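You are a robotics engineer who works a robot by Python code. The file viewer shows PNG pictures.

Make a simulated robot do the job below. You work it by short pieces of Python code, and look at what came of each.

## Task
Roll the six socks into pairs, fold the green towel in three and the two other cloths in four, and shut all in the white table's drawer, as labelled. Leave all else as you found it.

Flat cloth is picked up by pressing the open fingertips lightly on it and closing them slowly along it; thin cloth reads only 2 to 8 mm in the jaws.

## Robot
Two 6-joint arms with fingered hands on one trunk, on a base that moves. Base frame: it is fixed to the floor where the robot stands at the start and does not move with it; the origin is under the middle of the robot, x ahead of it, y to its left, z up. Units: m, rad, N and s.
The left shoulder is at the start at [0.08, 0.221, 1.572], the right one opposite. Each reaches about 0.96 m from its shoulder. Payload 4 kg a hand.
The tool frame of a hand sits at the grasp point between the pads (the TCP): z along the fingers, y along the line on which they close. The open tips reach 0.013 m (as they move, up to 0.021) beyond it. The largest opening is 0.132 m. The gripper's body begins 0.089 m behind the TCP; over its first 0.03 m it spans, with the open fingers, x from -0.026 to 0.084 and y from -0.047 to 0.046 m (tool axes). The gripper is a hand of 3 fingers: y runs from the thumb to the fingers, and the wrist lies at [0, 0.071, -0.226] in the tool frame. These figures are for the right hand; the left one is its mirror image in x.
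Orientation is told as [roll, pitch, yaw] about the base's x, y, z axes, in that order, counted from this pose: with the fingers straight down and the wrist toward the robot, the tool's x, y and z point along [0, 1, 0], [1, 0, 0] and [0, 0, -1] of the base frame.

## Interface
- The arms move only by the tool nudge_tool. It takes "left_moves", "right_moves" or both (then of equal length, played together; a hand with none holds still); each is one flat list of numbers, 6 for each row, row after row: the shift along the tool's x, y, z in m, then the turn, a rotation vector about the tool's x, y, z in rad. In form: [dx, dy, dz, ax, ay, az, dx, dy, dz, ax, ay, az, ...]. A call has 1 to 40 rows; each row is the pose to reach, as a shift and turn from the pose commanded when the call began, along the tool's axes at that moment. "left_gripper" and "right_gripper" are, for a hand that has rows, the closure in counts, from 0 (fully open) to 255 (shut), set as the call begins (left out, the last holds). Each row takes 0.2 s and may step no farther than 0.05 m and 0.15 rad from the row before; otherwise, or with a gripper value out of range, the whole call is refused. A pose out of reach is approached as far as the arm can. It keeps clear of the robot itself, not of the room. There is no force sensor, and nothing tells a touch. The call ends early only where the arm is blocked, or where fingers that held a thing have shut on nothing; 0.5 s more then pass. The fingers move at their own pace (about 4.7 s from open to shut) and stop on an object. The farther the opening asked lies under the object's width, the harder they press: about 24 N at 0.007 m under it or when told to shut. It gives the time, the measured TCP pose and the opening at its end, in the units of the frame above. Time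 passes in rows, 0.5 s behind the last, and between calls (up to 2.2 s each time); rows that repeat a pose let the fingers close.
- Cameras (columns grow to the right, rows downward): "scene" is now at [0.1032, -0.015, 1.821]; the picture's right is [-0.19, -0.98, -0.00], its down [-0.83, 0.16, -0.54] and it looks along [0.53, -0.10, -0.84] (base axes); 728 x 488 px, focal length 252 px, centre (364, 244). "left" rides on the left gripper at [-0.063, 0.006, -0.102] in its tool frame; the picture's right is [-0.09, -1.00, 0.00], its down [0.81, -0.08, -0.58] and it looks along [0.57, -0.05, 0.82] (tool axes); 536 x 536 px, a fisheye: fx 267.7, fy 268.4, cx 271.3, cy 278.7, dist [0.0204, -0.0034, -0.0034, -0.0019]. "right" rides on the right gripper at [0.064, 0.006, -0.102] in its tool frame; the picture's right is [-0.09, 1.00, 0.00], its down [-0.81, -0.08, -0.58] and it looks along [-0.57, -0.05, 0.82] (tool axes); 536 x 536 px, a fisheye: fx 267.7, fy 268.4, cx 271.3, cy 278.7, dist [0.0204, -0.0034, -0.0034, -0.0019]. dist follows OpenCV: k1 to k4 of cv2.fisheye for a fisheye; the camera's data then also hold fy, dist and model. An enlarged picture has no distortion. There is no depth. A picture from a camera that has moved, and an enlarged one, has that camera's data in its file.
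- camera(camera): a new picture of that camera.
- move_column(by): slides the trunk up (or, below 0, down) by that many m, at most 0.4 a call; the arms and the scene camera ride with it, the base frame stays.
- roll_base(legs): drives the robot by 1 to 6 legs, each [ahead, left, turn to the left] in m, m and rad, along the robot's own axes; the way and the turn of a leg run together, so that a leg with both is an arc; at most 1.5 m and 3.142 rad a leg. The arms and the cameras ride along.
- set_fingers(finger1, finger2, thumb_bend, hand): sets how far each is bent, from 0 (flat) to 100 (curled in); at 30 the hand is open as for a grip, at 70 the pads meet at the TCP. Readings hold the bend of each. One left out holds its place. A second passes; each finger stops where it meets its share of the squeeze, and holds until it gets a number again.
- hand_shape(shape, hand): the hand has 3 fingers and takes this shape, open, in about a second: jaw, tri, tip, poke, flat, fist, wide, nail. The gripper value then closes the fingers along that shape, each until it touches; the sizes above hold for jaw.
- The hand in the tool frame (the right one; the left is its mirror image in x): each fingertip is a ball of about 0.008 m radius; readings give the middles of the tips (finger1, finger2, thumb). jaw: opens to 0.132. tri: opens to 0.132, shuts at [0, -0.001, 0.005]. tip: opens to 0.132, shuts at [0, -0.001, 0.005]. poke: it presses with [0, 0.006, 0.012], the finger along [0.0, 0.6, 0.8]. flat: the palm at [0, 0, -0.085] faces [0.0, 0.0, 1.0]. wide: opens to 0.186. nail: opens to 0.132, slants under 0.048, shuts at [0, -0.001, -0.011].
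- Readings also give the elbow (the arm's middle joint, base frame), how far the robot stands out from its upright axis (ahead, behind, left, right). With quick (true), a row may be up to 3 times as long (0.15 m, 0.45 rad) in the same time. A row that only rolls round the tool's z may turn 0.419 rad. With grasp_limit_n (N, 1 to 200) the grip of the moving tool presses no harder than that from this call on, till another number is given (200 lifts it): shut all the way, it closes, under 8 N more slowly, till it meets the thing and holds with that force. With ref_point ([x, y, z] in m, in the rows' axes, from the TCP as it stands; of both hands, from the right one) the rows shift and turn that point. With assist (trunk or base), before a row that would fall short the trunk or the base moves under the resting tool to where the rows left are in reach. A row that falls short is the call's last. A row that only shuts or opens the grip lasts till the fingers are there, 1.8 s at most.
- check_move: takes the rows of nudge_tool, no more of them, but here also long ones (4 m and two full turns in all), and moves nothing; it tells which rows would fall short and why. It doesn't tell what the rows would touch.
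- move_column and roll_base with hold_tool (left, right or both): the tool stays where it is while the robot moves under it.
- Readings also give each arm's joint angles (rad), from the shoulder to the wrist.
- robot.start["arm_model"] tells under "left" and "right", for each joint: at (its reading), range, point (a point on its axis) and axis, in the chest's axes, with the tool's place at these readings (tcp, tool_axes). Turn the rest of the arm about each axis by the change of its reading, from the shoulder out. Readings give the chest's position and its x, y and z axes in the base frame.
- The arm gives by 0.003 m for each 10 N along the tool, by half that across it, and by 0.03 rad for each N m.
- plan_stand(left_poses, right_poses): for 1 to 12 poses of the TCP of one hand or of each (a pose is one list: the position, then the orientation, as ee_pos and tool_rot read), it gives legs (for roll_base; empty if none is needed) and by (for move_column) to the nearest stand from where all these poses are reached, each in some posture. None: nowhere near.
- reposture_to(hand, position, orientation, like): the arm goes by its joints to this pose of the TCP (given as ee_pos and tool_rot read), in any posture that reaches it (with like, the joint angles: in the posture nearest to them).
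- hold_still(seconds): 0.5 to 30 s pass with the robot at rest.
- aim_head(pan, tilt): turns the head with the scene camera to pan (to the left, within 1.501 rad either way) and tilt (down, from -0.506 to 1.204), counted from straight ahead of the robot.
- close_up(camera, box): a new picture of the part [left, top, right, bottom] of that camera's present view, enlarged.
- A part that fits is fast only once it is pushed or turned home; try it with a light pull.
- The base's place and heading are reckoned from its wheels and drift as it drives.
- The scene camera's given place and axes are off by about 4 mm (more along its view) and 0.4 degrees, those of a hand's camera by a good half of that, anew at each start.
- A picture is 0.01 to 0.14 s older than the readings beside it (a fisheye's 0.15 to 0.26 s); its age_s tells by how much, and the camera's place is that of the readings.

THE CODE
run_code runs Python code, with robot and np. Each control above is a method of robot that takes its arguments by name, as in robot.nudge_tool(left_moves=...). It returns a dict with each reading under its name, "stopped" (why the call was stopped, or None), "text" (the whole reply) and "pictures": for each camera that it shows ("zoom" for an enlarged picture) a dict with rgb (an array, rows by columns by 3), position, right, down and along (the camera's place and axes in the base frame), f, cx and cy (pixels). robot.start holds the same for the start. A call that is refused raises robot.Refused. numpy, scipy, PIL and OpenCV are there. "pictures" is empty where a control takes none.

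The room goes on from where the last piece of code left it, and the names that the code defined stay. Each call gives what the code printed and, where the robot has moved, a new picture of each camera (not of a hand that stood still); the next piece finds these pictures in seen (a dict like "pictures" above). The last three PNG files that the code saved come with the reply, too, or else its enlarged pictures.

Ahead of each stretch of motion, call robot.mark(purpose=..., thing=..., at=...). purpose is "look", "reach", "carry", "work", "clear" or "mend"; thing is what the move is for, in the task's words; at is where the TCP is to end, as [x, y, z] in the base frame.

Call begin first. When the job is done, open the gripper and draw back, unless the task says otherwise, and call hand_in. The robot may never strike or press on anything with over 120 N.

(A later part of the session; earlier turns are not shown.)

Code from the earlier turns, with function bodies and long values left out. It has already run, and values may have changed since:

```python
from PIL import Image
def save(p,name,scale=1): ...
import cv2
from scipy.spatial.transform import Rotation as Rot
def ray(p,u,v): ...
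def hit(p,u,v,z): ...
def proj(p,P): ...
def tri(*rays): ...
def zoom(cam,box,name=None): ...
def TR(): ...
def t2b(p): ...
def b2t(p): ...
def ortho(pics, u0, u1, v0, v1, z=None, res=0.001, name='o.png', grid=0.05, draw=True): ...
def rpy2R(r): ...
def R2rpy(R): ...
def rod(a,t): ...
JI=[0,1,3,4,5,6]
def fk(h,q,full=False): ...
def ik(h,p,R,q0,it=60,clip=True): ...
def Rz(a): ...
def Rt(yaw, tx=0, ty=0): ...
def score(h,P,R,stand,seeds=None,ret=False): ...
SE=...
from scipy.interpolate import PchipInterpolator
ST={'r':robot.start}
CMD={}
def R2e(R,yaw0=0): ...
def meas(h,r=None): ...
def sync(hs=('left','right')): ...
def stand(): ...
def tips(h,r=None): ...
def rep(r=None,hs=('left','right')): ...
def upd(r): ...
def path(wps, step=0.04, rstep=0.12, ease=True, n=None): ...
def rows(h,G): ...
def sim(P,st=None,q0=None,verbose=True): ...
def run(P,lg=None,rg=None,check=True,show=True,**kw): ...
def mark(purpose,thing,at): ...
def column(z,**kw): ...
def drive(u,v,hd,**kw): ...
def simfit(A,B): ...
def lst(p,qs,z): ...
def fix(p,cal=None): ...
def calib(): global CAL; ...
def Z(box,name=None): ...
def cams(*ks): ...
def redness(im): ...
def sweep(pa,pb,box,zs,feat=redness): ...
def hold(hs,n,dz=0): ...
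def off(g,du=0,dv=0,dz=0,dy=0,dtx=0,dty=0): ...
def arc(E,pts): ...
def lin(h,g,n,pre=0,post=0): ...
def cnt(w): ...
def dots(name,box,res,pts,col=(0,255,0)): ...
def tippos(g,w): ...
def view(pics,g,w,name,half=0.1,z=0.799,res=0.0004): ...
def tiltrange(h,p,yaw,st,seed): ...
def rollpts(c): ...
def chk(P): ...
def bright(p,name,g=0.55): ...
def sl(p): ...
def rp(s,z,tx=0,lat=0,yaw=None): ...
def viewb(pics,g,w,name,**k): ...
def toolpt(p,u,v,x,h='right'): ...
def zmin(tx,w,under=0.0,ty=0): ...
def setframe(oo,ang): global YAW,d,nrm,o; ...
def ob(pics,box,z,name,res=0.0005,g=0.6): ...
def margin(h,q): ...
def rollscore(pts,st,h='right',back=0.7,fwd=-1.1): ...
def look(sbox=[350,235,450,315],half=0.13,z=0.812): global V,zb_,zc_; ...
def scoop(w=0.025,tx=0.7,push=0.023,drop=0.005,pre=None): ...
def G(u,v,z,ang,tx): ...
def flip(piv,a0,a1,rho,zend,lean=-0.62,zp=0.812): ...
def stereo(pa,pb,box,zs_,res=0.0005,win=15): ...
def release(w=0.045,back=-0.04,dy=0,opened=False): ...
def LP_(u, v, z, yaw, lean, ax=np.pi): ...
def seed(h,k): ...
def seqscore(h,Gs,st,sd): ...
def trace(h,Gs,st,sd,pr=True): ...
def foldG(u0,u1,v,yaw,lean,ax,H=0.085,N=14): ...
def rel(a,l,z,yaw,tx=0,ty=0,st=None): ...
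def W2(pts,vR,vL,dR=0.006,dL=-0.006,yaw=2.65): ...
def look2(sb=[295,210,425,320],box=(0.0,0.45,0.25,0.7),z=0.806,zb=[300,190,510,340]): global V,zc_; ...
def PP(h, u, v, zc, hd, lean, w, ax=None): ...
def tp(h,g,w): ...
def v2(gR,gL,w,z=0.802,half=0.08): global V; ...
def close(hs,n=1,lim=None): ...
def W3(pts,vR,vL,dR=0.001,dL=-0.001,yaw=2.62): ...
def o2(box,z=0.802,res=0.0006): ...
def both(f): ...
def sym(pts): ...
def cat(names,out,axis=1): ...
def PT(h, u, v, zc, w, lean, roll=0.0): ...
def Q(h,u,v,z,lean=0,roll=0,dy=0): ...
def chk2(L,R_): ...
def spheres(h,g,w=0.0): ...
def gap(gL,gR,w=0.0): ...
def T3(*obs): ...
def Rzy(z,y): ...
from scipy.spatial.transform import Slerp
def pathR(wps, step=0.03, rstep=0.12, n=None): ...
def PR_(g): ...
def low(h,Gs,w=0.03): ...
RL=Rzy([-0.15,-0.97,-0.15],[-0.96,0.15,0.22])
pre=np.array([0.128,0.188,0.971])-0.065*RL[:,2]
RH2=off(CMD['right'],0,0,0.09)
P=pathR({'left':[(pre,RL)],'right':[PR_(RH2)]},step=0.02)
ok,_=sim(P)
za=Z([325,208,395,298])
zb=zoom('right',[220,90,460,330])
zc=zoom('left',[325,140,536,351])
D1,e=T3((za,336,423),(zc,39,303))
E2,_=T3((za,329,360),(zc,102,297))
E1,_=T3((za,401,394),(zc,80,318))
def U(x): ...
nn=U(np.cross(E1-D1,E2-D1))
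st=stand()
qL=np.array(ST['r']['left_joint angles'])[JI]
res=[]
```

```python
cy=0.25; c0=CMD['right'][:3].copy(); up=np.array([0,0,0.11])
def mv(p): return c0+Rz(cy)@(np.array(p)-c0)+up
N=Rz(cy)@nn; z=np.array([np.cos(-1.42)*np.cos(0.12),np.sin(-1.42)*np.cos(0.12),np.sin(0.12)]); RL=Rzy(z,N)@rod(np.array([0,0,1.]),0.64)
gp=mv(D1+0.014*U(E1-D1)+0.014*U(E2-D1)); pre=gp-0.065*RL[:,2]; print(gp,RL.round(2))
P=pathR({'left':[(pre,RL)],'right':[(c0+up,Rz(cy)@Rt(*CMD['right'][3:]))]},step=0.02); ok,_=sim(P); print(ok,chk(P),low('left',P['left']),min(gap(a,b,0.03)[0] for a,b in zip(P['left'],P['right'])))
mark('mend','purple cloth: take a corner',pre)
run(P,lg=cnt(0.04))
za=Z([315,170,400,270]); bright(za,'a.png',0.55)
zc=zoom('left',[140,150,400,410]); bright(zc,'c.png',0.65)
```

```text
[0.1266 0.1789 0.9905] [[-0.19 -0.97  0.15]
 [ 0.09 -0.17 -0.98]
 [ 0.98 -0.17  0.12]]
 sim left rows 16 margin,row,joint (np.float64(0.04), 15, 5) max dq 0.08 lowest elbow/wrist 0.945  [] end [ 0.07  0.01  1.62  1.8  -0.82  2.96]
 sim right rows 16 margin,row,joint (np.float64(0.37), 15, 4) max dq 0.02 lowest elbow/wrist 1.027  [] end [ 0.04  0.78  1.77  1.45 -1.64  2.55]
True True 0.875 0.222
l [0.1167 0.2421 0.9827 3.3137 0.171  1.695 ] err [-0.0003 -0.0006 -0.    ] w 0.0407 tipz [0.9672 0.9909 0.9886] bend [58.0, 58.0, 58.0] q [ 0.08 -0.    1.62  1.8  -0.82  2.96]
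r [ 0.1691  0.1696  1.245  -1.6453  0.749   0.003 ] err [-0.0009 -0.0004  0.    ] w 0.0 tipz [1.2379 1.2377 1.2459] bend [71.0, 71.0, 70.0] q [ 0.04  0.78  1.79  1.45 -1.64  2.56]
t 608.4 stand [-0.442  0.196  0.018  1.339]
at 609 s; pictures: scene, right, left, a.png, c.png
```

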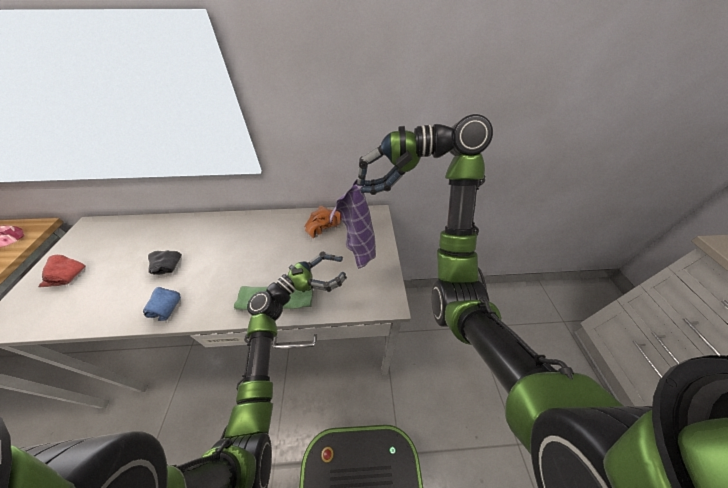

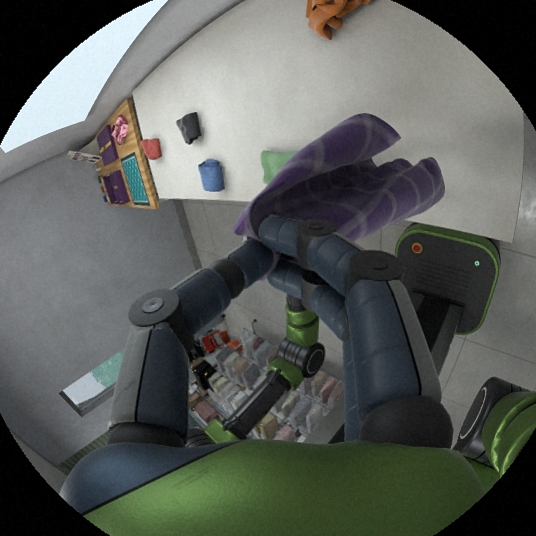

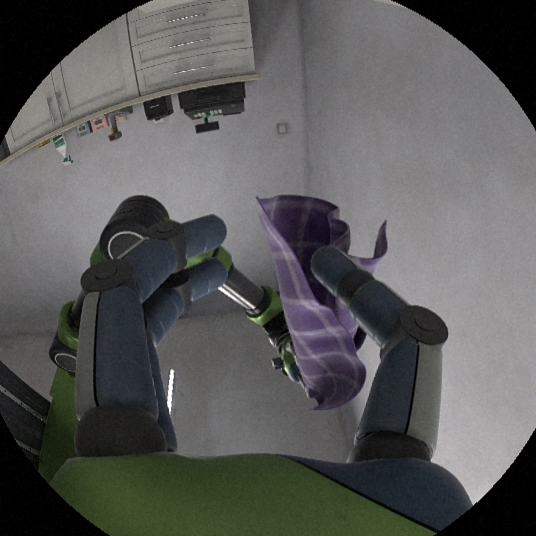

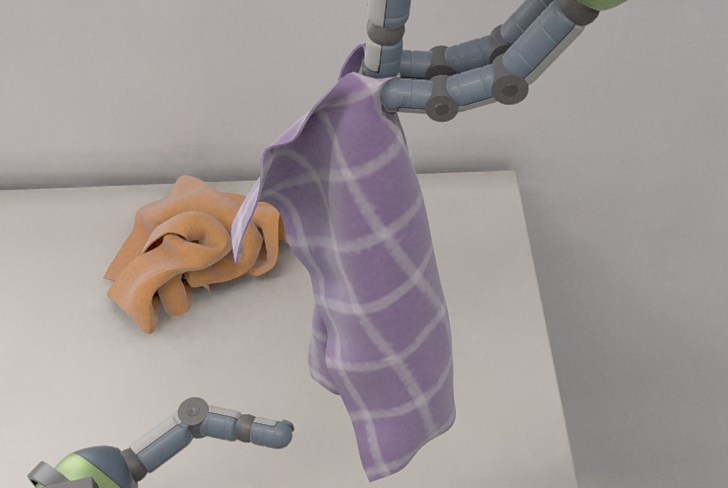

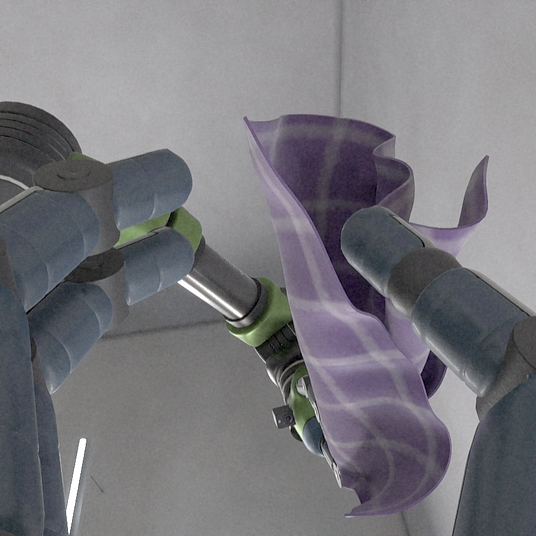

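```python
D1,e=T3((za,371,481),(zc,244,116)); E2,e2=T3((za,351,413),(zc,300,203)); E1,e1=T3((za,431,440),(zc,282,116)); print(D1,e,E2,e2,E1,e1)
gp=D1+0.014*U(E1-D1)+0.016*U(E2-D1); print(gp)
gL=np.r_[gp-0.005*RL[:,2],R2e(RL,CMD['left'][3])]
def drawpts(p,pts,name,g=0.6,r=0.008):
    im=(255*(p['rgb']/255.)**g).astype(np.uint8).copy()
    for X in pts:
        B=t2b(np.array(X)); q=proj(p,B); rr=r*p['f']/np.linalg.norm(B-np.array(p['position'])); cv2.circle(im,(int(q[0]),int(q[1])),max(2,int(rr)),(0,255,0),1)
    Image.fromarray(im).save(name)
drawpts(za,list(tp('left',gL,0.04))+list(tp('left',gL,0.0))+list(tips('left',ST['r'])),'a.png'); drawpts(zc,list(tp('left',gL,0.04))+list(tp('left',gL,0.0))+list(tips('left',ST['r'])),'c.png')
```

```text
[0.1154 0.1865 0.9728] [0.0016 0.0016] [0.1351 0.1957 1.0089] [0.0033 0.0033] [0.1331 0.1493 0.9913] [0.0024 0.0024]
[0.1284 0.1785 0.9922]
at 609 s; pictures: a.png, c.png
```

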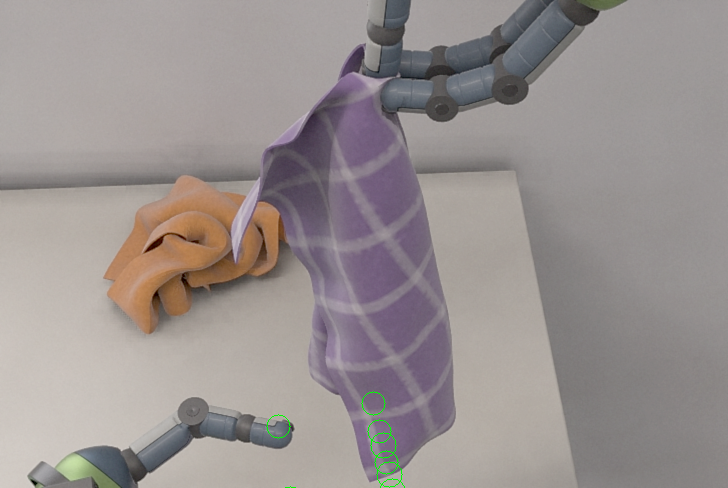

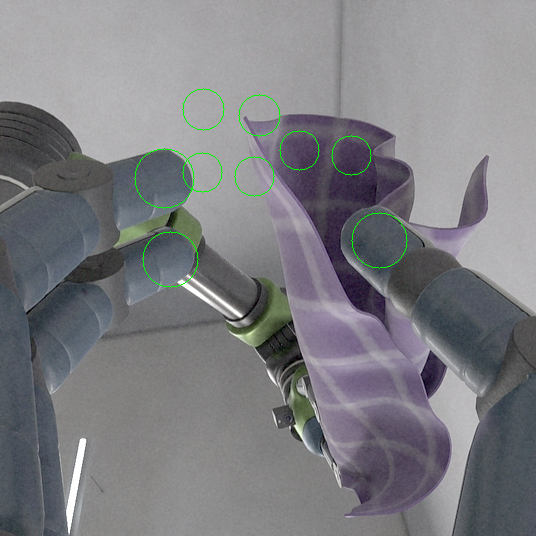

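```python
gp=gp+np.array([0,-0.002,0.001])
P=pathR({'left':[(gp-0.005*RL[:,2],RL)]},step=0.013); ok,_=sim(P); print(ok,chk(P))
run(P,show=False)
close(['left'],lim=12)
za=Z([325,200,400,285]); bright(za,'a.png',0.55)
zc=zoom('left',[170,150,370,350]); bright(zc,'c.png',0.65)
```

```text
sim left rows 7 margin,row,joint (np.float64(0.04), 0, 5) max dq 0.03 lowest elbow/wrist 0.946  [] end [-0.08  0.03  1.62  1.81 -0.66  2.94]
True True
l [0.1271 0.1811 0.9927 3.3137 0.171  1.695 ] err [-0.0006 -0.0003  0.0001] w 0.0 tipz [0.9802 1.0045 0.9938] bend [71.0, 71.0, 70.0] q [-0.08  0.02  1.63  1.8  -0.66  2.95]
t 614.0 stand [-0.442  0.196  0.018  1.339]
at 614 s; pictures: scene, left, a.png, c.png
```

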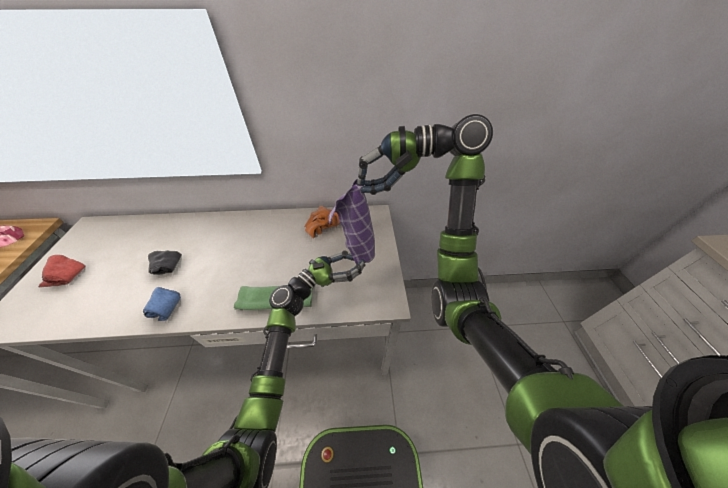

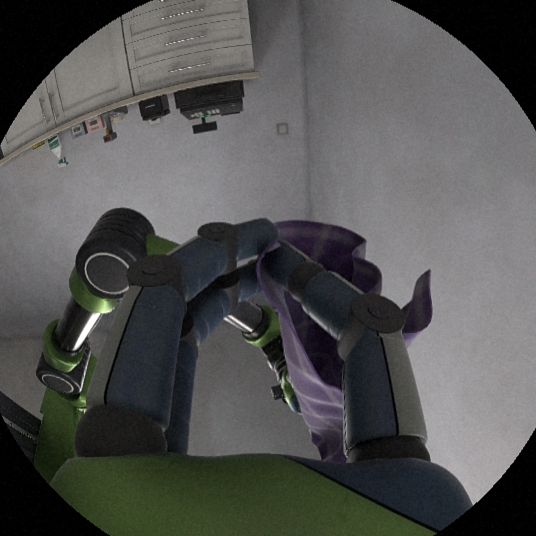

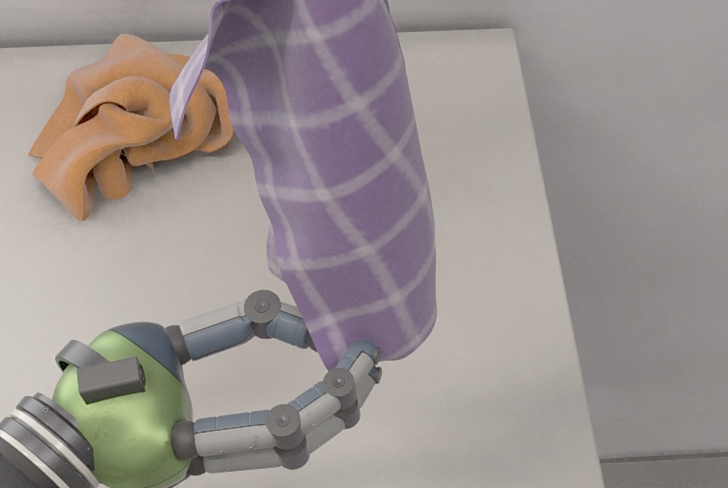

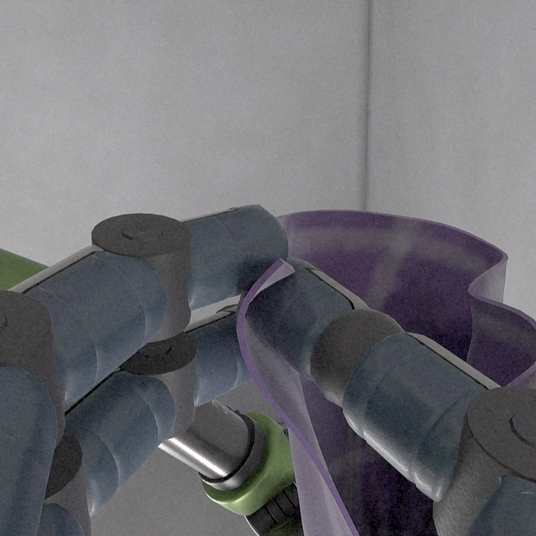

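```python
RU=rod(np.array([-1.,0,0]),0.35)@Rt(2.65,0.2,0)
Rr=Rt(-1.9,0.8,0)
P=pathR({'left':[((0.14,0.26,1.07),rod(np.array([-1.,0,0]),1.0)@Rt(2.65,0.1,0)),((0.19,0.29,1.19),RU)],'right':[((0.175,0.11,1.17),Rr),((0.185,0.11,1.04),Rr)]},step=0.025); ok,_=sim(P); print(ok,chk(P),min(gap(a,b,0.0)[0] for a,b in zip(P['left'],P['right'])),np.linalg.norm(P['left'][:,:3]-P['right'][:,:3],axis=1).round(3))
mark('mend','purple cloth: hang it from a corner',(0.19,0.29,1.19))
run(P,show=False)
P=pathR({'right':[((0.185,0.105,1.04),Rr),((0.17,0.04,1.03),Rt(-1.9,0.9,0))]},n=9); run(P,rg=cnt(0.04))
za=Z([280,170,400,300]); bright(za,'a.png',0.55)
```

```text
sim left rows 14 margin,row,joint (np.float64(0.0), 1, 5) max dq 0.13 lowest elbow/wrist 0.966 BAD [(1, np.float64(0.012)), (2, np.float64(0.024)), (3, np.float64(0.033)), (4, np.float64(0.039))] end [-0.03  0.71  1.98  0.59 -1.67  3.  ]
 sim right rows 14 margin,row,joint (np.float64(0.37), 0, 4) max dq 0.07 lowest elbow/wrist 1.003  [] end [ 0.15  0.36  1.75  1.41 -1.44  2.13]
left hand would fall short: row 3, 4, 5, 6, 7, 8, 9, 10, 11, 12, 13, 14 (row 3: joint 6 at its end (1 is at the shoulder); short by 0.017 m and 0.105 rad; another posture of the arm reaches the last pose; with assist the robot looks for a place from which the rows are in reach)
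left fingertips at the last pose, as now bent (base frame): [[0.862, -0.477, 1.18], [0.846, -0.493, 1.187], [0.861, -0.491, 1.187]]
right fingertips at the last pose, as now bent (base frame): [[0.816, -0.665, 1.033], [0.
False False 0.138 [0.25  0.24  0.229 0.218 0.208 0.198 0.188 0.177 0.17  0.168 0.176 0.194 0.221 0.234]
 sim left rows 14 margin,row,joint (np.float64(0.0), 1, 5) max dq 0.13 lowest elbow/wrist 0.966 BAD [(1, np.float64(0.012)), (2, np.float64(0.024)), (3, np.float64(0.033)), (4, np.float64(0.039))] end [-0.03  0.71  1.98  0.59 -1.67  3.  ]
 sim right rows 14 margin,row,joint (np.float64(0.37), 0, 4) max dq 0.07 lowest elbow/wrist 1.003  [] end [ 0.15  0.36  1.75  1.41 -1.44  2.13]
Traceback (most recent call last):
  File "code184", line 5, in <module>
    run(P,show=False)
    ~~~^^^^^^^^^^^^^^
  File "code14", line 62, in run
    if not ok: sim(P); raise RuntimeError('path not reachable')
                       ^^^^^^^^^^^^^^^^^^^^^^^^^^^^^^^^^^^^^^^^
RuntimeError: path not reachable
at 614 s; pictures: scene
```

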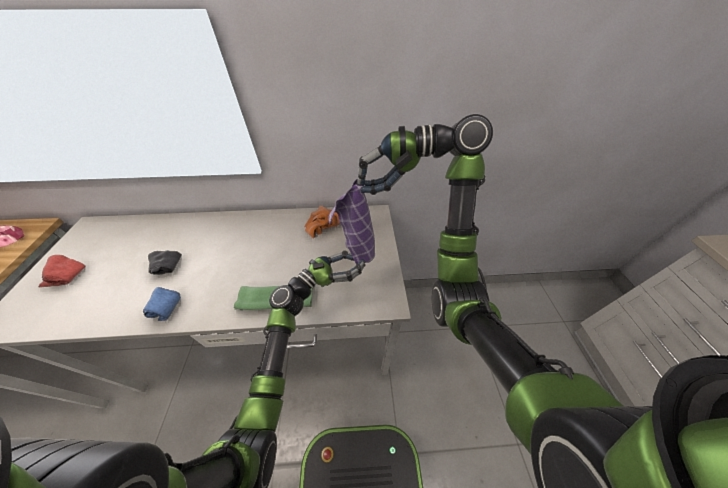

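```python
def qnow(h): return np.array(ST['r'][h+'_joint angles'])[JI]
def toC(p,R):
    r=ST['r']; A=np.array(r['chest axes']).T; return A.T@(t2b(np.array(p,float))-np.array(r['chest position'])),A.T@TR()@R
def fromC(p,R):
    r=ST['r']; A=np.array(r['chest axes']).T; return b2t(A@p+np.array(r['chest position'])),TR().T@A@R
def pathQ(wps,step=0.03,rstep=0.12,n=None,seeds=None):
    # joint-space path through poses (pos,R); returns 6-vectors
    hs=list(wps); Qs={}
    for h in hs:
        q,e=ik(h,*toC(*PR_(CMD[h])),qnow(h)); L=[q]
        for i,(p,R) in enumerate(wps[h]):
            q,e=ik(h,*toC(p,R),q if not seeds or h not in seeds else seeds[h]); assert e<1e-3,('ik',h,i,e,q.round(2)); L.append(q)
        Qs[h]=np.array(L)
    M=len(Qs[hs[0]]); c=np.maximum(np.max([np.linalg.norm(np.diff(Qs[h],axis=0),axis=1) for h in hs],axis=0),1e-3); s=np.r_[0,np.cumsum(c)]
    tt=np.linspace(0,s[-1],120); F={h:[fromC(*fk(h,q)) for q in PchipInterpolator(s,Qs[h])(tt)] for h in hs}
    cost=np.max([[max(np.linalg.norm(b[0]-a[0])/step,Rot.from_matrix(a[1].T@b[1]).magnitude()/rstep) for a,b in zip(F[h][:-1],F[h][1:])] for h in hs],axis=0); sc=np.r_[0,np.cumsum(cost+1e-9)]
    N=n or int(np.ceil(sc[-1]+1)); w=np.ones(N)
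    if N>2: w[0]=0.6; w[-1]=0.4
    ts=np.interp(np.cumsum(w)/w.sum()*sc[-1],sc,tt); out={}
    for h in hs:
        y0=CMD[h][3]; Gs=[]
        for q in PchipInterpolator(s,Qs[h])(ts):
            p,R=fromC(*fk(h,q)); e=R2e(R,y0); y0=e[0]; Gs.append(np.r_[p,e])
        p,R=wps[h][-1]; Gs[-1]=np.r_[p,R2e(R,y0)]; out[h]=np.array(Gs)
    return out
RU=Rt(2.35,0.4,0); Rr=Rt(-1.9,0.8,0)
P=pathQ({'left':[((0.19,0.29,1.19),RU)],'right':[((0.185,0.11,1.04),Rr)]},step=0.025); ok,_=sim(P); print(ok,chk(P),min(gap(a,b,0.0)[0] for a,b in zip(P['left'],P['right'])),np.linalg.norm(P['left'][:,:3]-P['right'][:,:3],axis=1).round(3))
assert ok and min(gap(a,b,0.0)[0] for a,b in zip(P['left'],P['right']))>0.02 and np.linalg.norm(P['left'][:,:3]-P['right'][:,:3],axis=1).max()<0.26
mark('mend','purple cloth: hang it from a corner',(0.19,0.29,1.19))
run(P,show=False)
P=pathR({'right':[((0.185,0.105,1.04),Rr),((0.17,0.04,1.03),Rt(-1.9,0.9,0))]},n=9); run(P,rg=cnt(0.04))
za=Z([280,170,400,300]); bright(za,'a.png',0.55)
```

```text
sim left rows 17 margin,row,joint (np.float64(0.06), 0, 5) max dq 0.08 lowest elbow/wrist 0.967  [] end [-0.06  0.7   2.    0.66 -1.71  2.84]
 sim right rows 17 margin,row,joint (np.float64(0.37), 0, 4) max dq 0.03 lowest elbow/wrist 1.003  [] end [ 0.15  0.36  1.75  1.41 -1.44  2.13]
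True True 0.022 [0.241 0.216 0.193 0.171 0.151 0.13  0.11  0.091 0.075 0.066 0.07  0.09  0.119 0.152 0.186 0.221 0.234]
r [ 0.1692  0.0394  1.0296 -1.9013  0.904   0.002 ] err [-0.0008 -0.0006 -0.0004] w 0.0395 tipz [1.0057 1.0047 1.0497] bend [58.0, 58.0, 58.0] q [ 0.32  0.32  1.72  1.59 -1.53  2.04]
t 620.6 stand [-0.442  0.196  0.018  1.339]
at 621 s; pictures: scene, right, left, a.png
```

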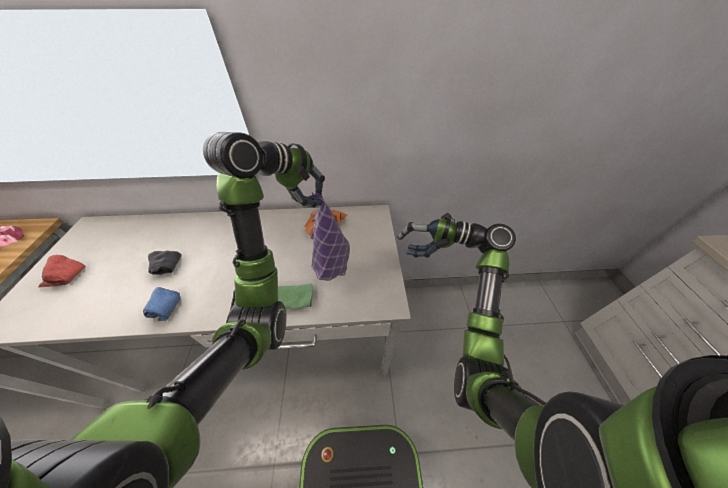

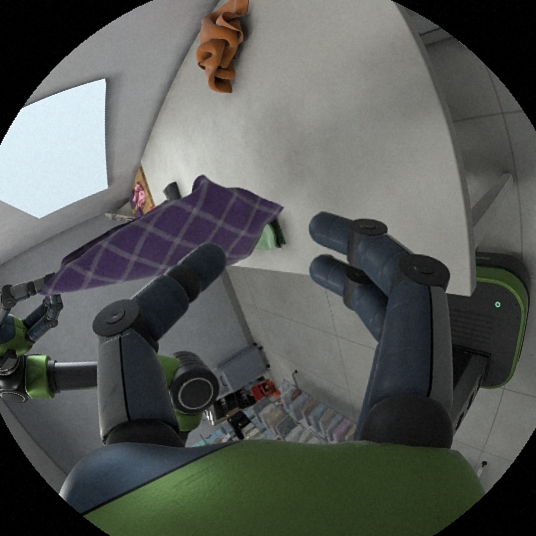

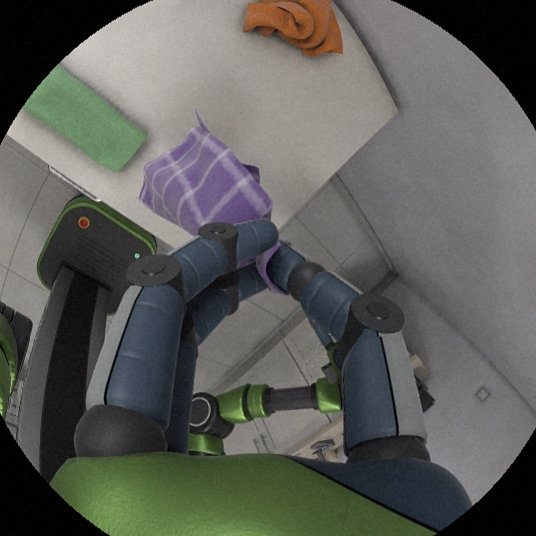

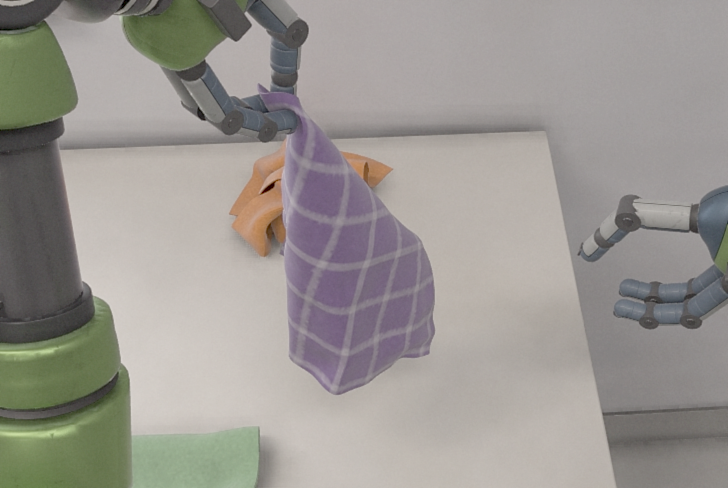

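```python
za=Z([300,190,370,290]); bright(za,'a.png',0.55)
zb=zoom('right',[30,110,300,340]); bright(zb,'b.png',0.45)
zc=zoom('left',[125,95,325,305]); bright(zc,'c.png',0.7)
```

```text
at 624 s; pictures: a.png, b.png, c.png
```

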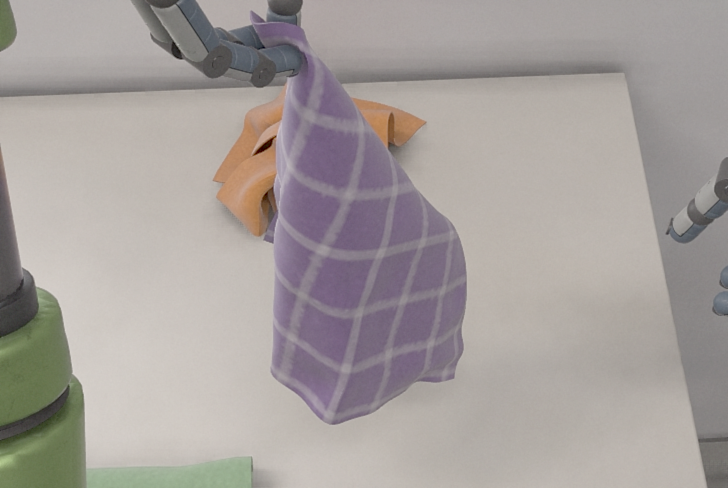

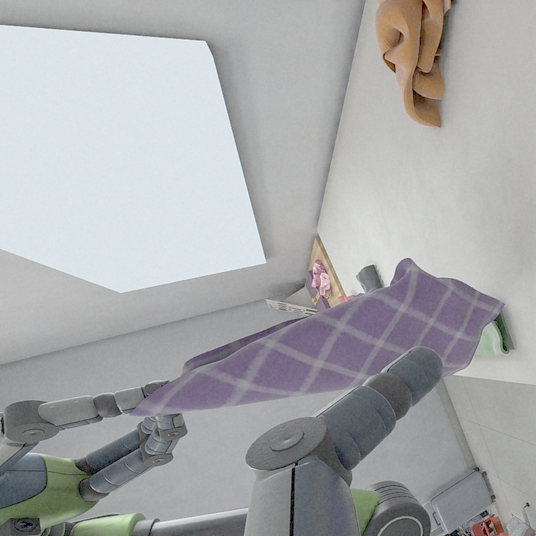

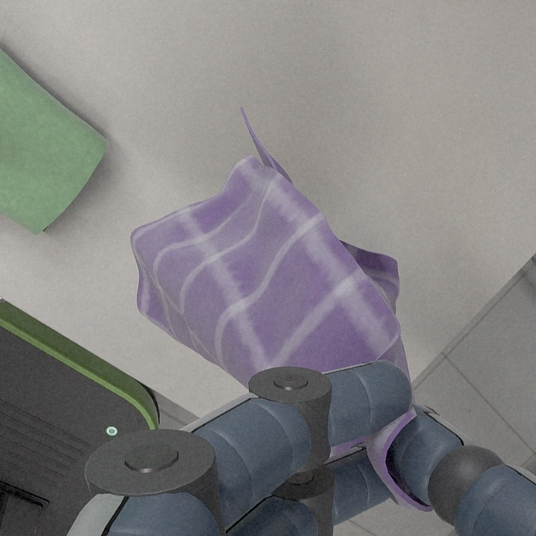

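```python
st=stand()
for yw in(1.1,1.3,1.5):
    print(yw,[ (tx,ty,round(score('left',(0.19,0.27,1.19),Rt(yw,tx,ty),st,[qnow('left')]),2)) for tx in(0.3,0.6) for ty in(0,-0.3,-0.5)])
```

```text
1.1 [(0.3, 0, np.float64(-0.44)), (0.3, -0.3, np.float64(-0.17)), (0.3, -0.5, np.float64(0.02)), (0.6, 0, np.float64(-0.23)), (0.6, -0.3, np.float64(0.05)), (0.6, -0.5, np.float64(0.17))]
1.3 [(0.3, 0, np.float64(-0.23)), (0.3, -0.3, np.float64(0.01)), (0.3, -0.5, np.float64(0.11)), (0.6, 0, np.float64(0.02)), (0.6, -0.3, np.float64(0.18)), (0.6, -0.5, np.float64(0.3))]
1.5 [(0.3, 0, np.float64(-0.04)), (0.3, -0.3, np.float64(0.09)), (0.3, -0.5, np.float64(0.19)), (0.6, 0, np.float64(0.15)), (0.6, -0.3, np.float64(0.3)), (0.6, -0.5, np.float64(0.41))]
at 624 s; pictures: none, as the robot has not moved
```

```python
P=pathQ({'left':[((0.19,0.28,1.19),Rt(1.38,0.55,-0.25))]},rstep=0.1); ok,_=sim(P); print(ok,chk(P))
mark('look','purple cloth: its corners',(0.19,0.28,1.19))
run(P)
robot.hold_still(seconds=1.0)
za=Z([295,190,375,300]); bright(za,'a.png',0.55)
zb=zoom('right',[30,110,310,390]); bright(zb,'b.png',0.45)
zc=zoom('left',[135,95,385,345]); bright(zc,'c.png',0.7)
```

```text
sim left rows 11 margin,row,joint (np.float64(0.16), 10, 4) max dq 0.08 lowest elbow/wrist 1.079  [] end [ 0.07  0.78  1.68  1.43 -1.85  2.2 ]
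True True
l [ 0.1899  0.2805  1.19    1.3827  0.551  -0.25  ] err [-0.0001  0.0005  0.    ] w 0.0 tipz [1.1861 1.1789 1.1884] bend [71.0, 71.0, 70.0] q [ 0.07  0.78  1.69  1.44 -1.85  2.21]
t 629.3 stand [-0.442  0.196  0.018  1.339]
at 632 s; pictures: scene, left, a.png, b.png, c.png
```

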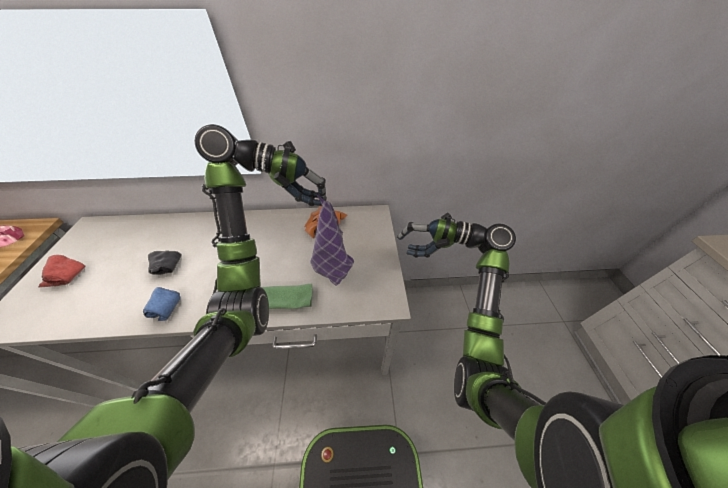

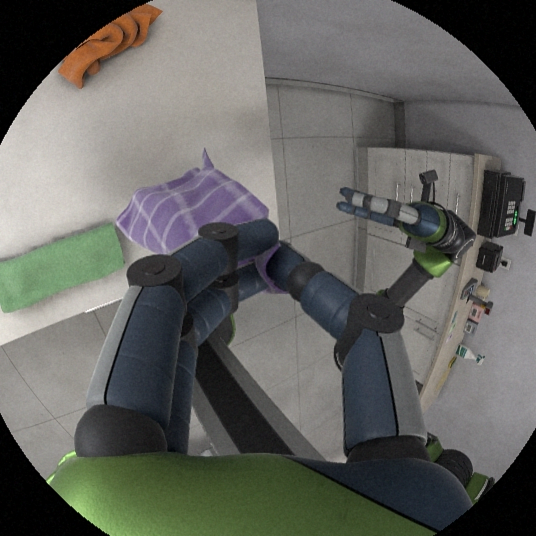

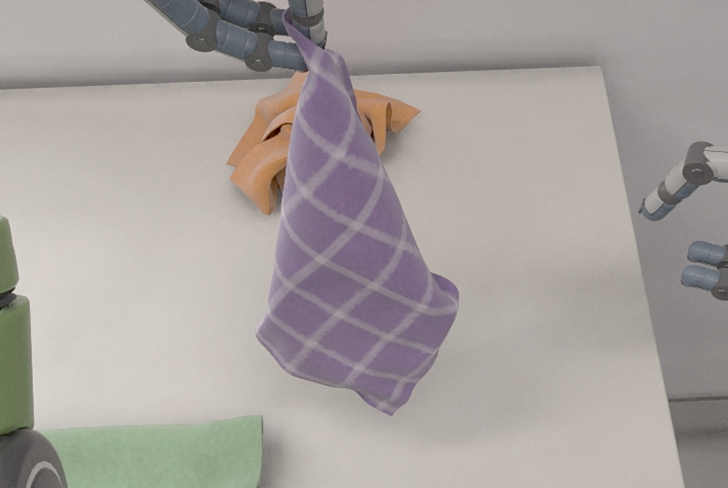

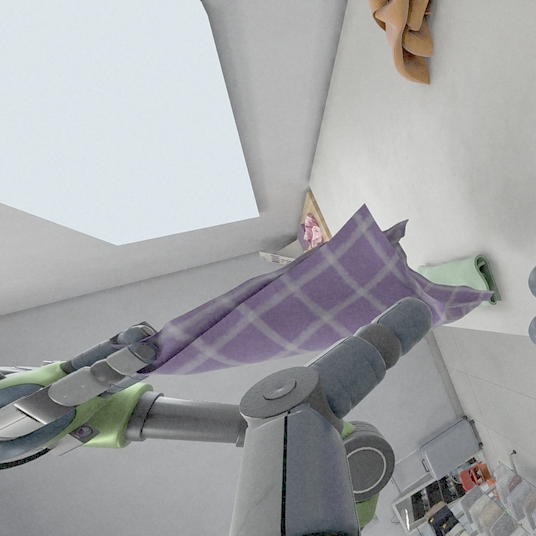

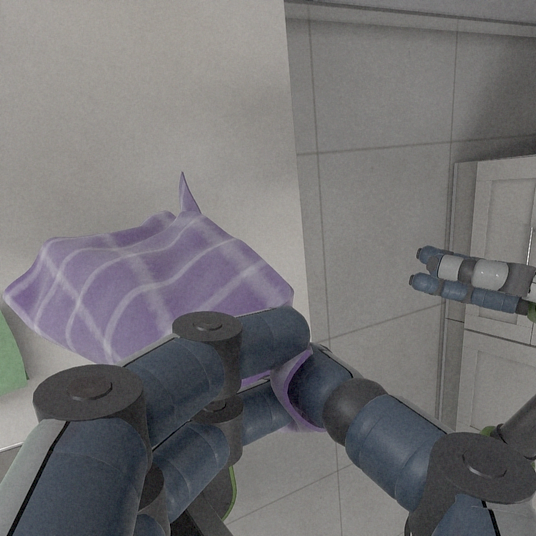

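```python
oo,dd=ray(zb,364,204); cl=meas('left')[:3]
for t in np.arange(0.2,0.34,0.02):
    X=oo+t*dd; print(round(t,2),b2t(X).round(3),'dist',np.linalg.norm(b2t(X)-cl).round(3),'scene',proj(za,X).round(0),'left',proj(zc,X).round(0))
print('other',T3((zb,409,220),(zc,183,172)))
print('bottom',T3((zb,495,292),(za,391,415)))
```

```text
0.2 [0.234 0.129 1.029] dist 0.226 scene [546. 163.] left [353. 186.]
0.22 [0.238 0.147 1.023] dist 0.219 scene [520. 166.] left [324. 183.]
0.24 [0.241 0.166 1.017] dist 0.214 scene [493. 169.] left [295. 179.]
0.26 [0.244 0.185 1.011] dist 0.21 scene [467. 172.] left [264. 176.]
0.28 [0.247 0.204 1.005] dist 0.208 scene [442. 175.] left [232. 172.]
0.3 [0.251 0.223 0.999] dist 0.209 scene [417. 178.] left [199. 168.]
0.32 [0.254 0.242 0.993] dist 0.211 scene [392. 181.] left [164. 164.]
0.34 [0.257 0.26  0.987] dist 0.215 scene [367. 184.] left [128. 160.]
other (array([0.24  , 0.2219, 0.9659]), array([0.0102, 0.0102]))
bottom (array([0.1273, 0.2481, 0.8762]), array([0.0041, 0.0041]))
at 632 s; pictures: none, as the robot has not moved
```

```python
za=Z([305,215,365,290]); bright(za,'a.png',0.55)
zb=zoom('right',[150,190,300,340]); bright(zb,'b.png',0.45)
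zc=zoom('left',[110,130,300,280]); bright(zc,'c.png',0.7)
```

```text
at 633 s; pictures: a.png, b.png, c.png
```

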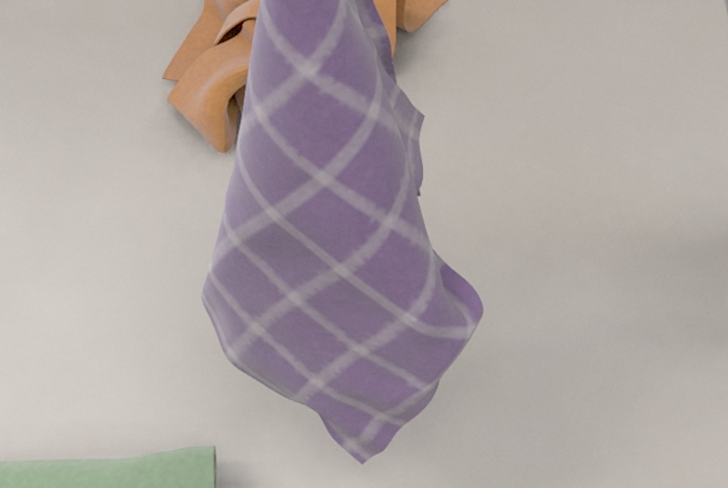

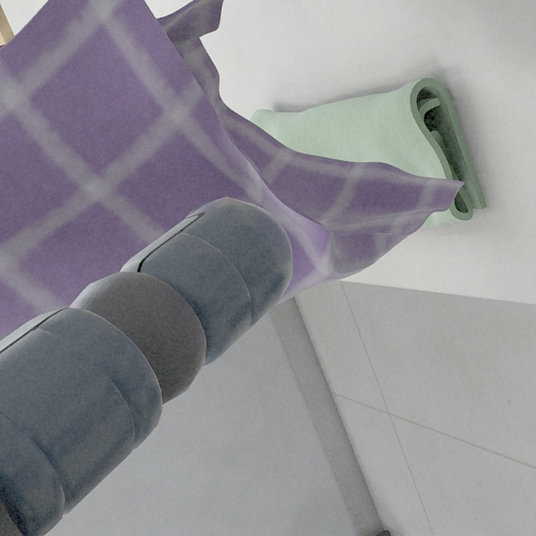

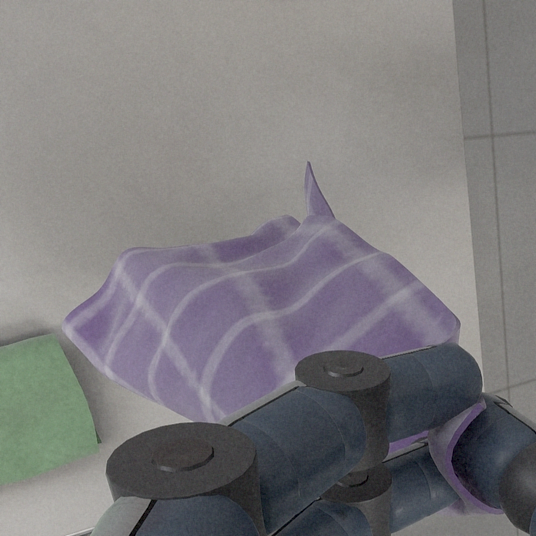

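```python
zb=zoom('right',[130,150,290,310]); za=Z([305,215,365,290]); zc=zoom('left',[110,130,300,280]); bright(zb,'b.png',0.45); bright(za,'a.png',0.55)
st=stand(); N=U([-0.25,-0.95,0.15]); eU=U([-0.3,0.22,0.92]); eL=U([-0.85,-0.1,-0.45]); res=[]
rng=np.random.default_rng(0)
for pos in[(0.24,0.23,0.995),(0.14,0.20,0.99)]:
  res=[]
  for i in range(1500):
    a=rng.uniform(-0.7,1.2); z=np.cos(a)*eL+np.sin(a)*eU; z=U(z+rng.uniform(-0.8,0.8)*N)
    R=Rzy(z,N)@rod(np.array([0,0,1.]),rng.uniform(-0.7,0.7)); al=R[:,1]@N
    if al<0.7: continue
    m,q=score('right',pos,R,st,[qnow('right'),SE['out']],ret=True)
    if m>0.05: res.append((round(al,2),round(a,2),z.round(2).tolist(),R[:,1].round(2).tolist(),round(m,2),q.round(2).tolist()))
  res.sort(key=lambda r:-(r[0]+0.3*min(r[1],0.2))); print(pos,len(res))
  for r in res[:6]: print(r)
```

```text
(0.24, 0.23, 0.995) 65
(np.float64(0.93), -0.38, [-0.51, 0.35, -0.79], [-0.57, -0.82, 0.01], np.float64(0.32), [-0.15, 1.04, 0.62, 0.91, -1.51, 2.61])
(np.float64(0.89), -0.25, [-0.54, 0.47, -0.7], [-0.66, -0.75, 0.01], np.float64(0.3), [-0.12, 1.02, 0.6, 0.99, -1.47, 2.7])
(np.float64(0.98), -0.56, [-0.45, 0.17, -0.88], [-0.42, -0.91, 0.04], np.float64(0.35), [-0.2, 1.05, 0.65, 0.79, -1.58, 2.48])
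(np.float64(0.94), -0.44, [-0.45, 0.36, -0.81], [-0.46, -0.88, -0.13], np.float64(0.39), [-0.14, 1.0, 0.69, 0.99, -1.55, 2.46])
(np.float64(0.93), -0.42, [-0.54, 0.21, -0.81], [-0.59, -0.79, 0.18], np.float64(0.2), [-0.2, 1.12, 0.5, 0.73, -1.5, 2.69])
(np.float64(0.96), -0.52, [-0.43, 0.27, -0.86], [-0.44, -0.89, -0.06], np.float64(0.43), [-0.17, 1.0, 0.73, 0.89, -1.57, 2.48])
(0.14, 0.2, 0.99) 191
(np.float64(0.95), 0.3, [-0.83, 0.49, -0.26], [-0.53, -0.85, 0.09], np.float64(0.17), [-0.06, 0.92, 0.51, 1.27, -1.76, 2.83])
(np.float64(0.95), 0.24, [-0.81, 0.49, -0.33], [-0.51, -0.86, -0.01], np.float64(0.22), [-0.06, 0.87, 0.62, 1.31, -1.77, 2.78])
(np.float64(0.98), 0.08, [-0.81, 0.34, -0.47], [-0.45, -0.88, 0.15], np.float64(0.16), [-0.11, 0.89, 0.72, 1.09, -1.81, 2.84])
(np.float64(0.94), 0.2, [-0.79, 0.5, -0.36], [-0.52, -0.85, -0.04], np.float64(0.21), [-0.06, 0.83, 0.72, 1.31, -1.76, 2.79])
(np.float64(0.94), 0.29, [-0.82, 0.5, -0.27], [-0.5, -0.86, -0.09], np.float64(0.14), [-0.06, 0.93, 0.44, 1.37, -1.78, 2.66])
(np.float64(0.94), 0.17, [-0.81, 0.44, -0.39], [-0.42, -0.9, -0.13], np.float64(0.19), [-0.07, 0.92, 0.55, 1.32, -1.81, 2.61])
at 633 s; pictures: b.png, a.png
```

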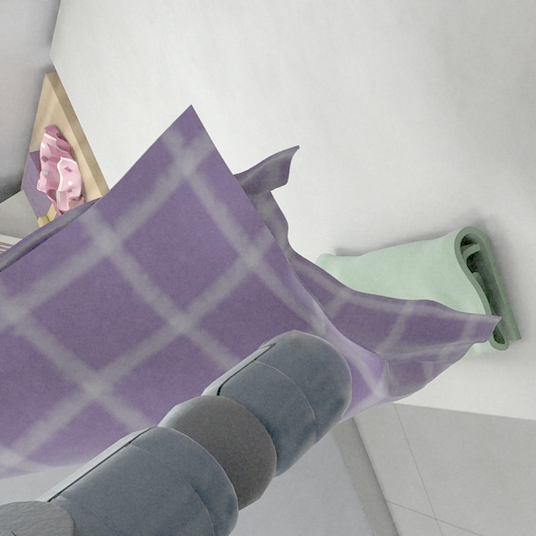

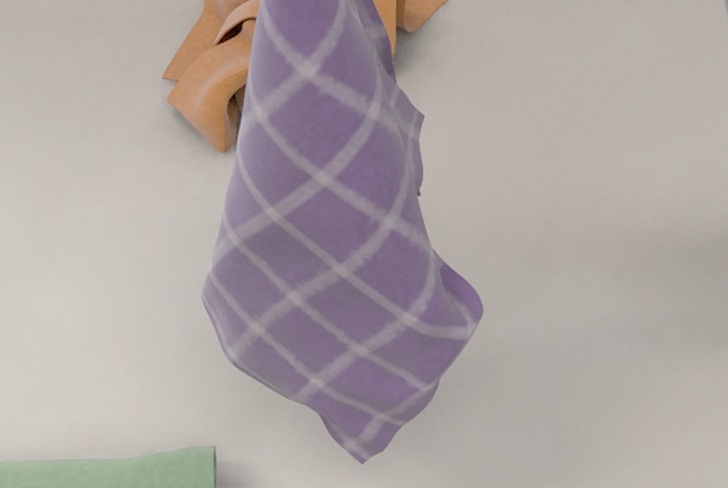

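```python
V=cams()
bright(V['scene'],'a.png',0.8); bright(V['right'],'b.png',0.7); bright(V['left'],'c.png',0.8)
rep()
```

```text
l [ 0.1899  0.2805  1.19    1.3827  0.551  -0.25  ] err [-0.0001  0.0005  0.    ] w 0.0 tipz [1.1861 1.1789 1.1884] bend [71.0, 71.0, 70.0] q [ 0.07  0.78  1.69  1.44 -1.85  2.21]
r [ 0.1691  0.0399  1.0296 -1.9013  0.902   0.002 ] err [-0.0009 -0.0001 -0.0004] w 0.0395 tipz [1.0057 1.0048 1.0496] bend [58.0, 58.0, 58.0] q [ 0.32  0.32  1.72  1.59 -1.53  2.04]
t 629.3 stand [-0.442  0.196  0.018  1.339]
at 633 s; pictures: a.png, b.png, c.png
```

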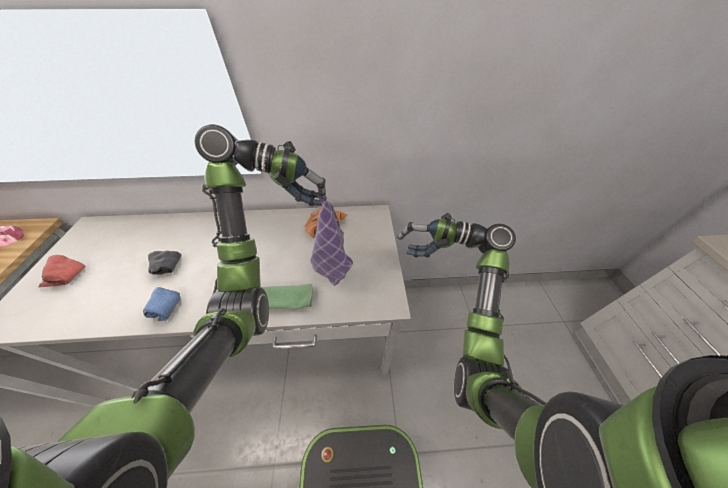

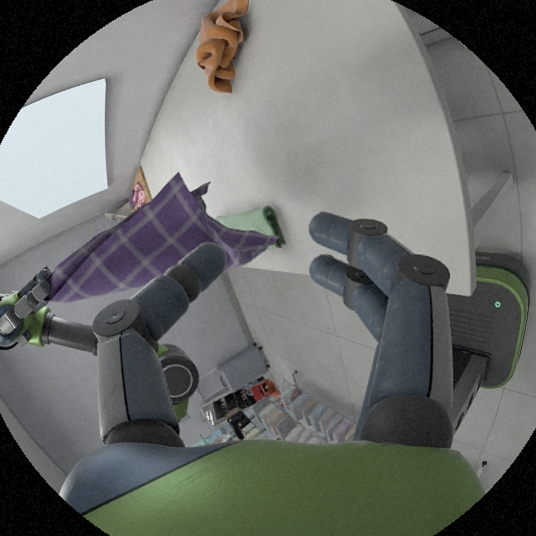

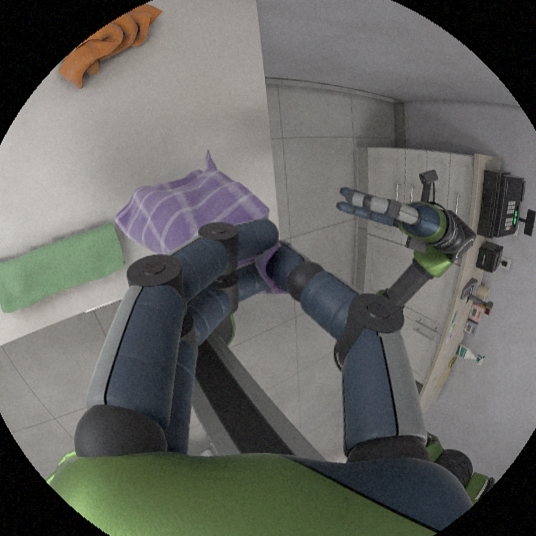

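```python
za=Z([290,190,390,300]); zb=zoom('right',[130,150,300,320]); zc=zoom('left',[110,130,290,310])
bright(za,'a.png',0.7); bright(zb,'b.png',0.6); bright(zc,'c.png',0.7)
print(za['rgb'].shape,zb['rgb'].shape,zc['rgb'].shape)
```

```text
(488, 728, 3) (536, 536, 3) (536, 536, 3)
at 633 s; pictures: a.png, b.png, c.png
```

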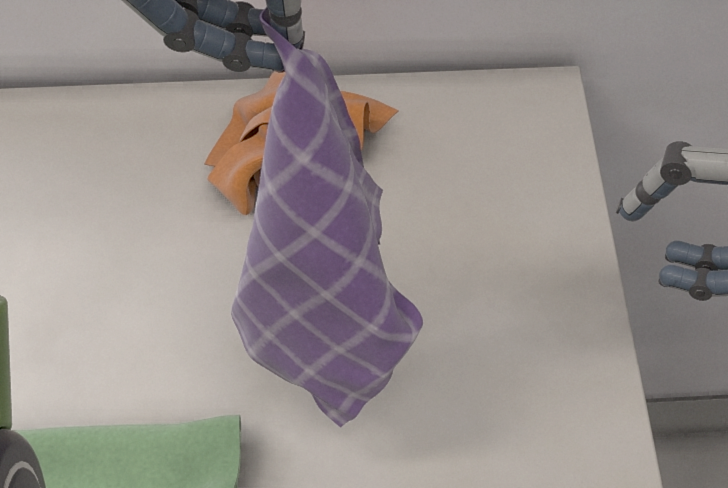

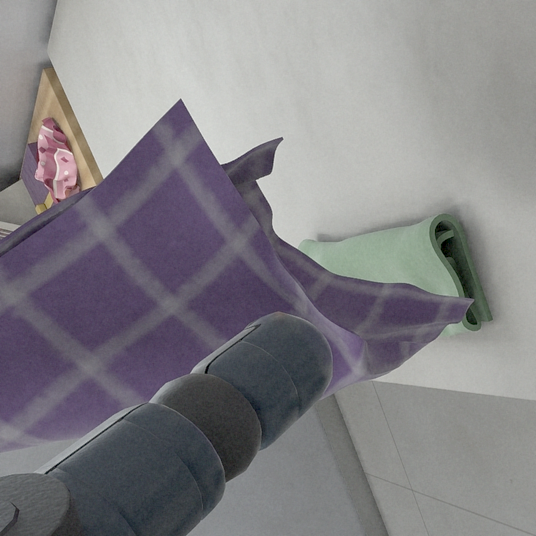

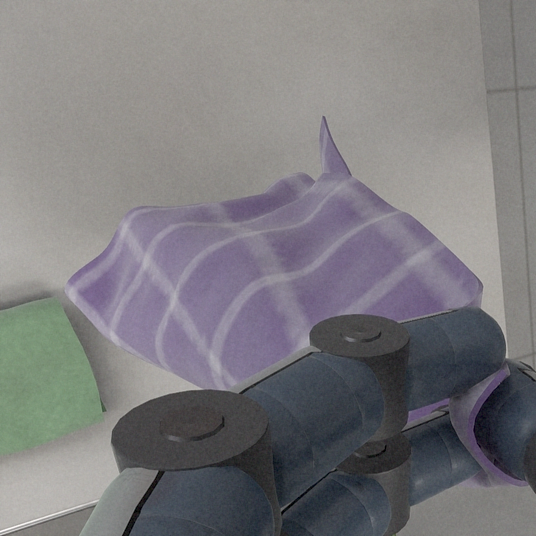

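```python
print(T3((za,382,190),(zb,181,98),(zc,323,116)))
print(T3((za,382,190),(zb,181,98)),T3((zb,181,98),(zc,323,116)))
C1=T3((za,382,190),(zb,181,98),(zc,323,116))[0]
# other corner
print('other',T3((za,380,243),(zb,283,138)))
print('bottom',T3((za,341,427),(zb,474,299)))
# plane of the tab: use known grid: first line crossing near the corner
for p in (zb,zc,za): print(b2t(np.array(p['position'])).round(3))
def rayT(p,x,y):
    a,b=ray(p,x,y); A=b2t(a); return A,(b2t(np.array(a)+np.array(b))-A)
# edges in zb: upper (181,98)->(80,190), lower (181,98)->(270,235); in zc: (323,116)->(322,172) and (323,116)->(350,175)
def pl(p,a,b):
    n_=np.cross(rayT(p,*a)[1],rayT(p,*b)[1]); return n_/np.linalg.norm(n_)
for nm,e1 in(('up',(110,165)),('low',(240,187))):
    for e2 in((322,165),(346,168)):
        e=np.cross(pl(zb,(181,98),e1),pl(zc,(323,116),e2)); e/=np.linalg.norm(e); print(nm,e2,e.round(2))
    for e2 in((366,170),(379,215)):
        e=np.cross(pl(zb,(181,98),e1),pl(za,(382,190),e2)); e/=np.linalg.norm(e); print(nm,'scene',e2,e.round(2))
```

```text
(array([0.2494, 0.232 , 0.9919]), array([0.0029, 0.0028, 0.0006]))
(array([0.2497, 0.2327, 0.9915]), array([0.0028, 0.0028])) (array([0.2503, 0.2318, 0.9937]), array([0.0011, 0.0011]))
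other (array([0.2276, 0.2359, 0.9563]), array([0.0027, 0.0027]))
bottom (array([0.1246, 0.2696, 0.864 ]), array([0.0037, 0.0037]))
[ 0.202 -0.06   1.088]
[0.237 0.338 1.284]
[-0.33   0.188  1.597]
up (322, 165) [-0.4   0.38  0.83]
up (346, 168) [-0.43  0.19  0.88]
up scene (366, 170) [ 0.43 -0.18 -0.89]
up scene (379, 215) [-0.44 -0.09  0.89]
low (322, 165) [-0.95  0.1  -0.28]
low (346, 168) [-0.93 -0.34 -0.11]
low scene (366, 170) [0.85 0.52 0.03]
low scene (379, 215) [-0.95  0.1  -0.28]
at 633 s; pictures: none, as the robot has not moved
```

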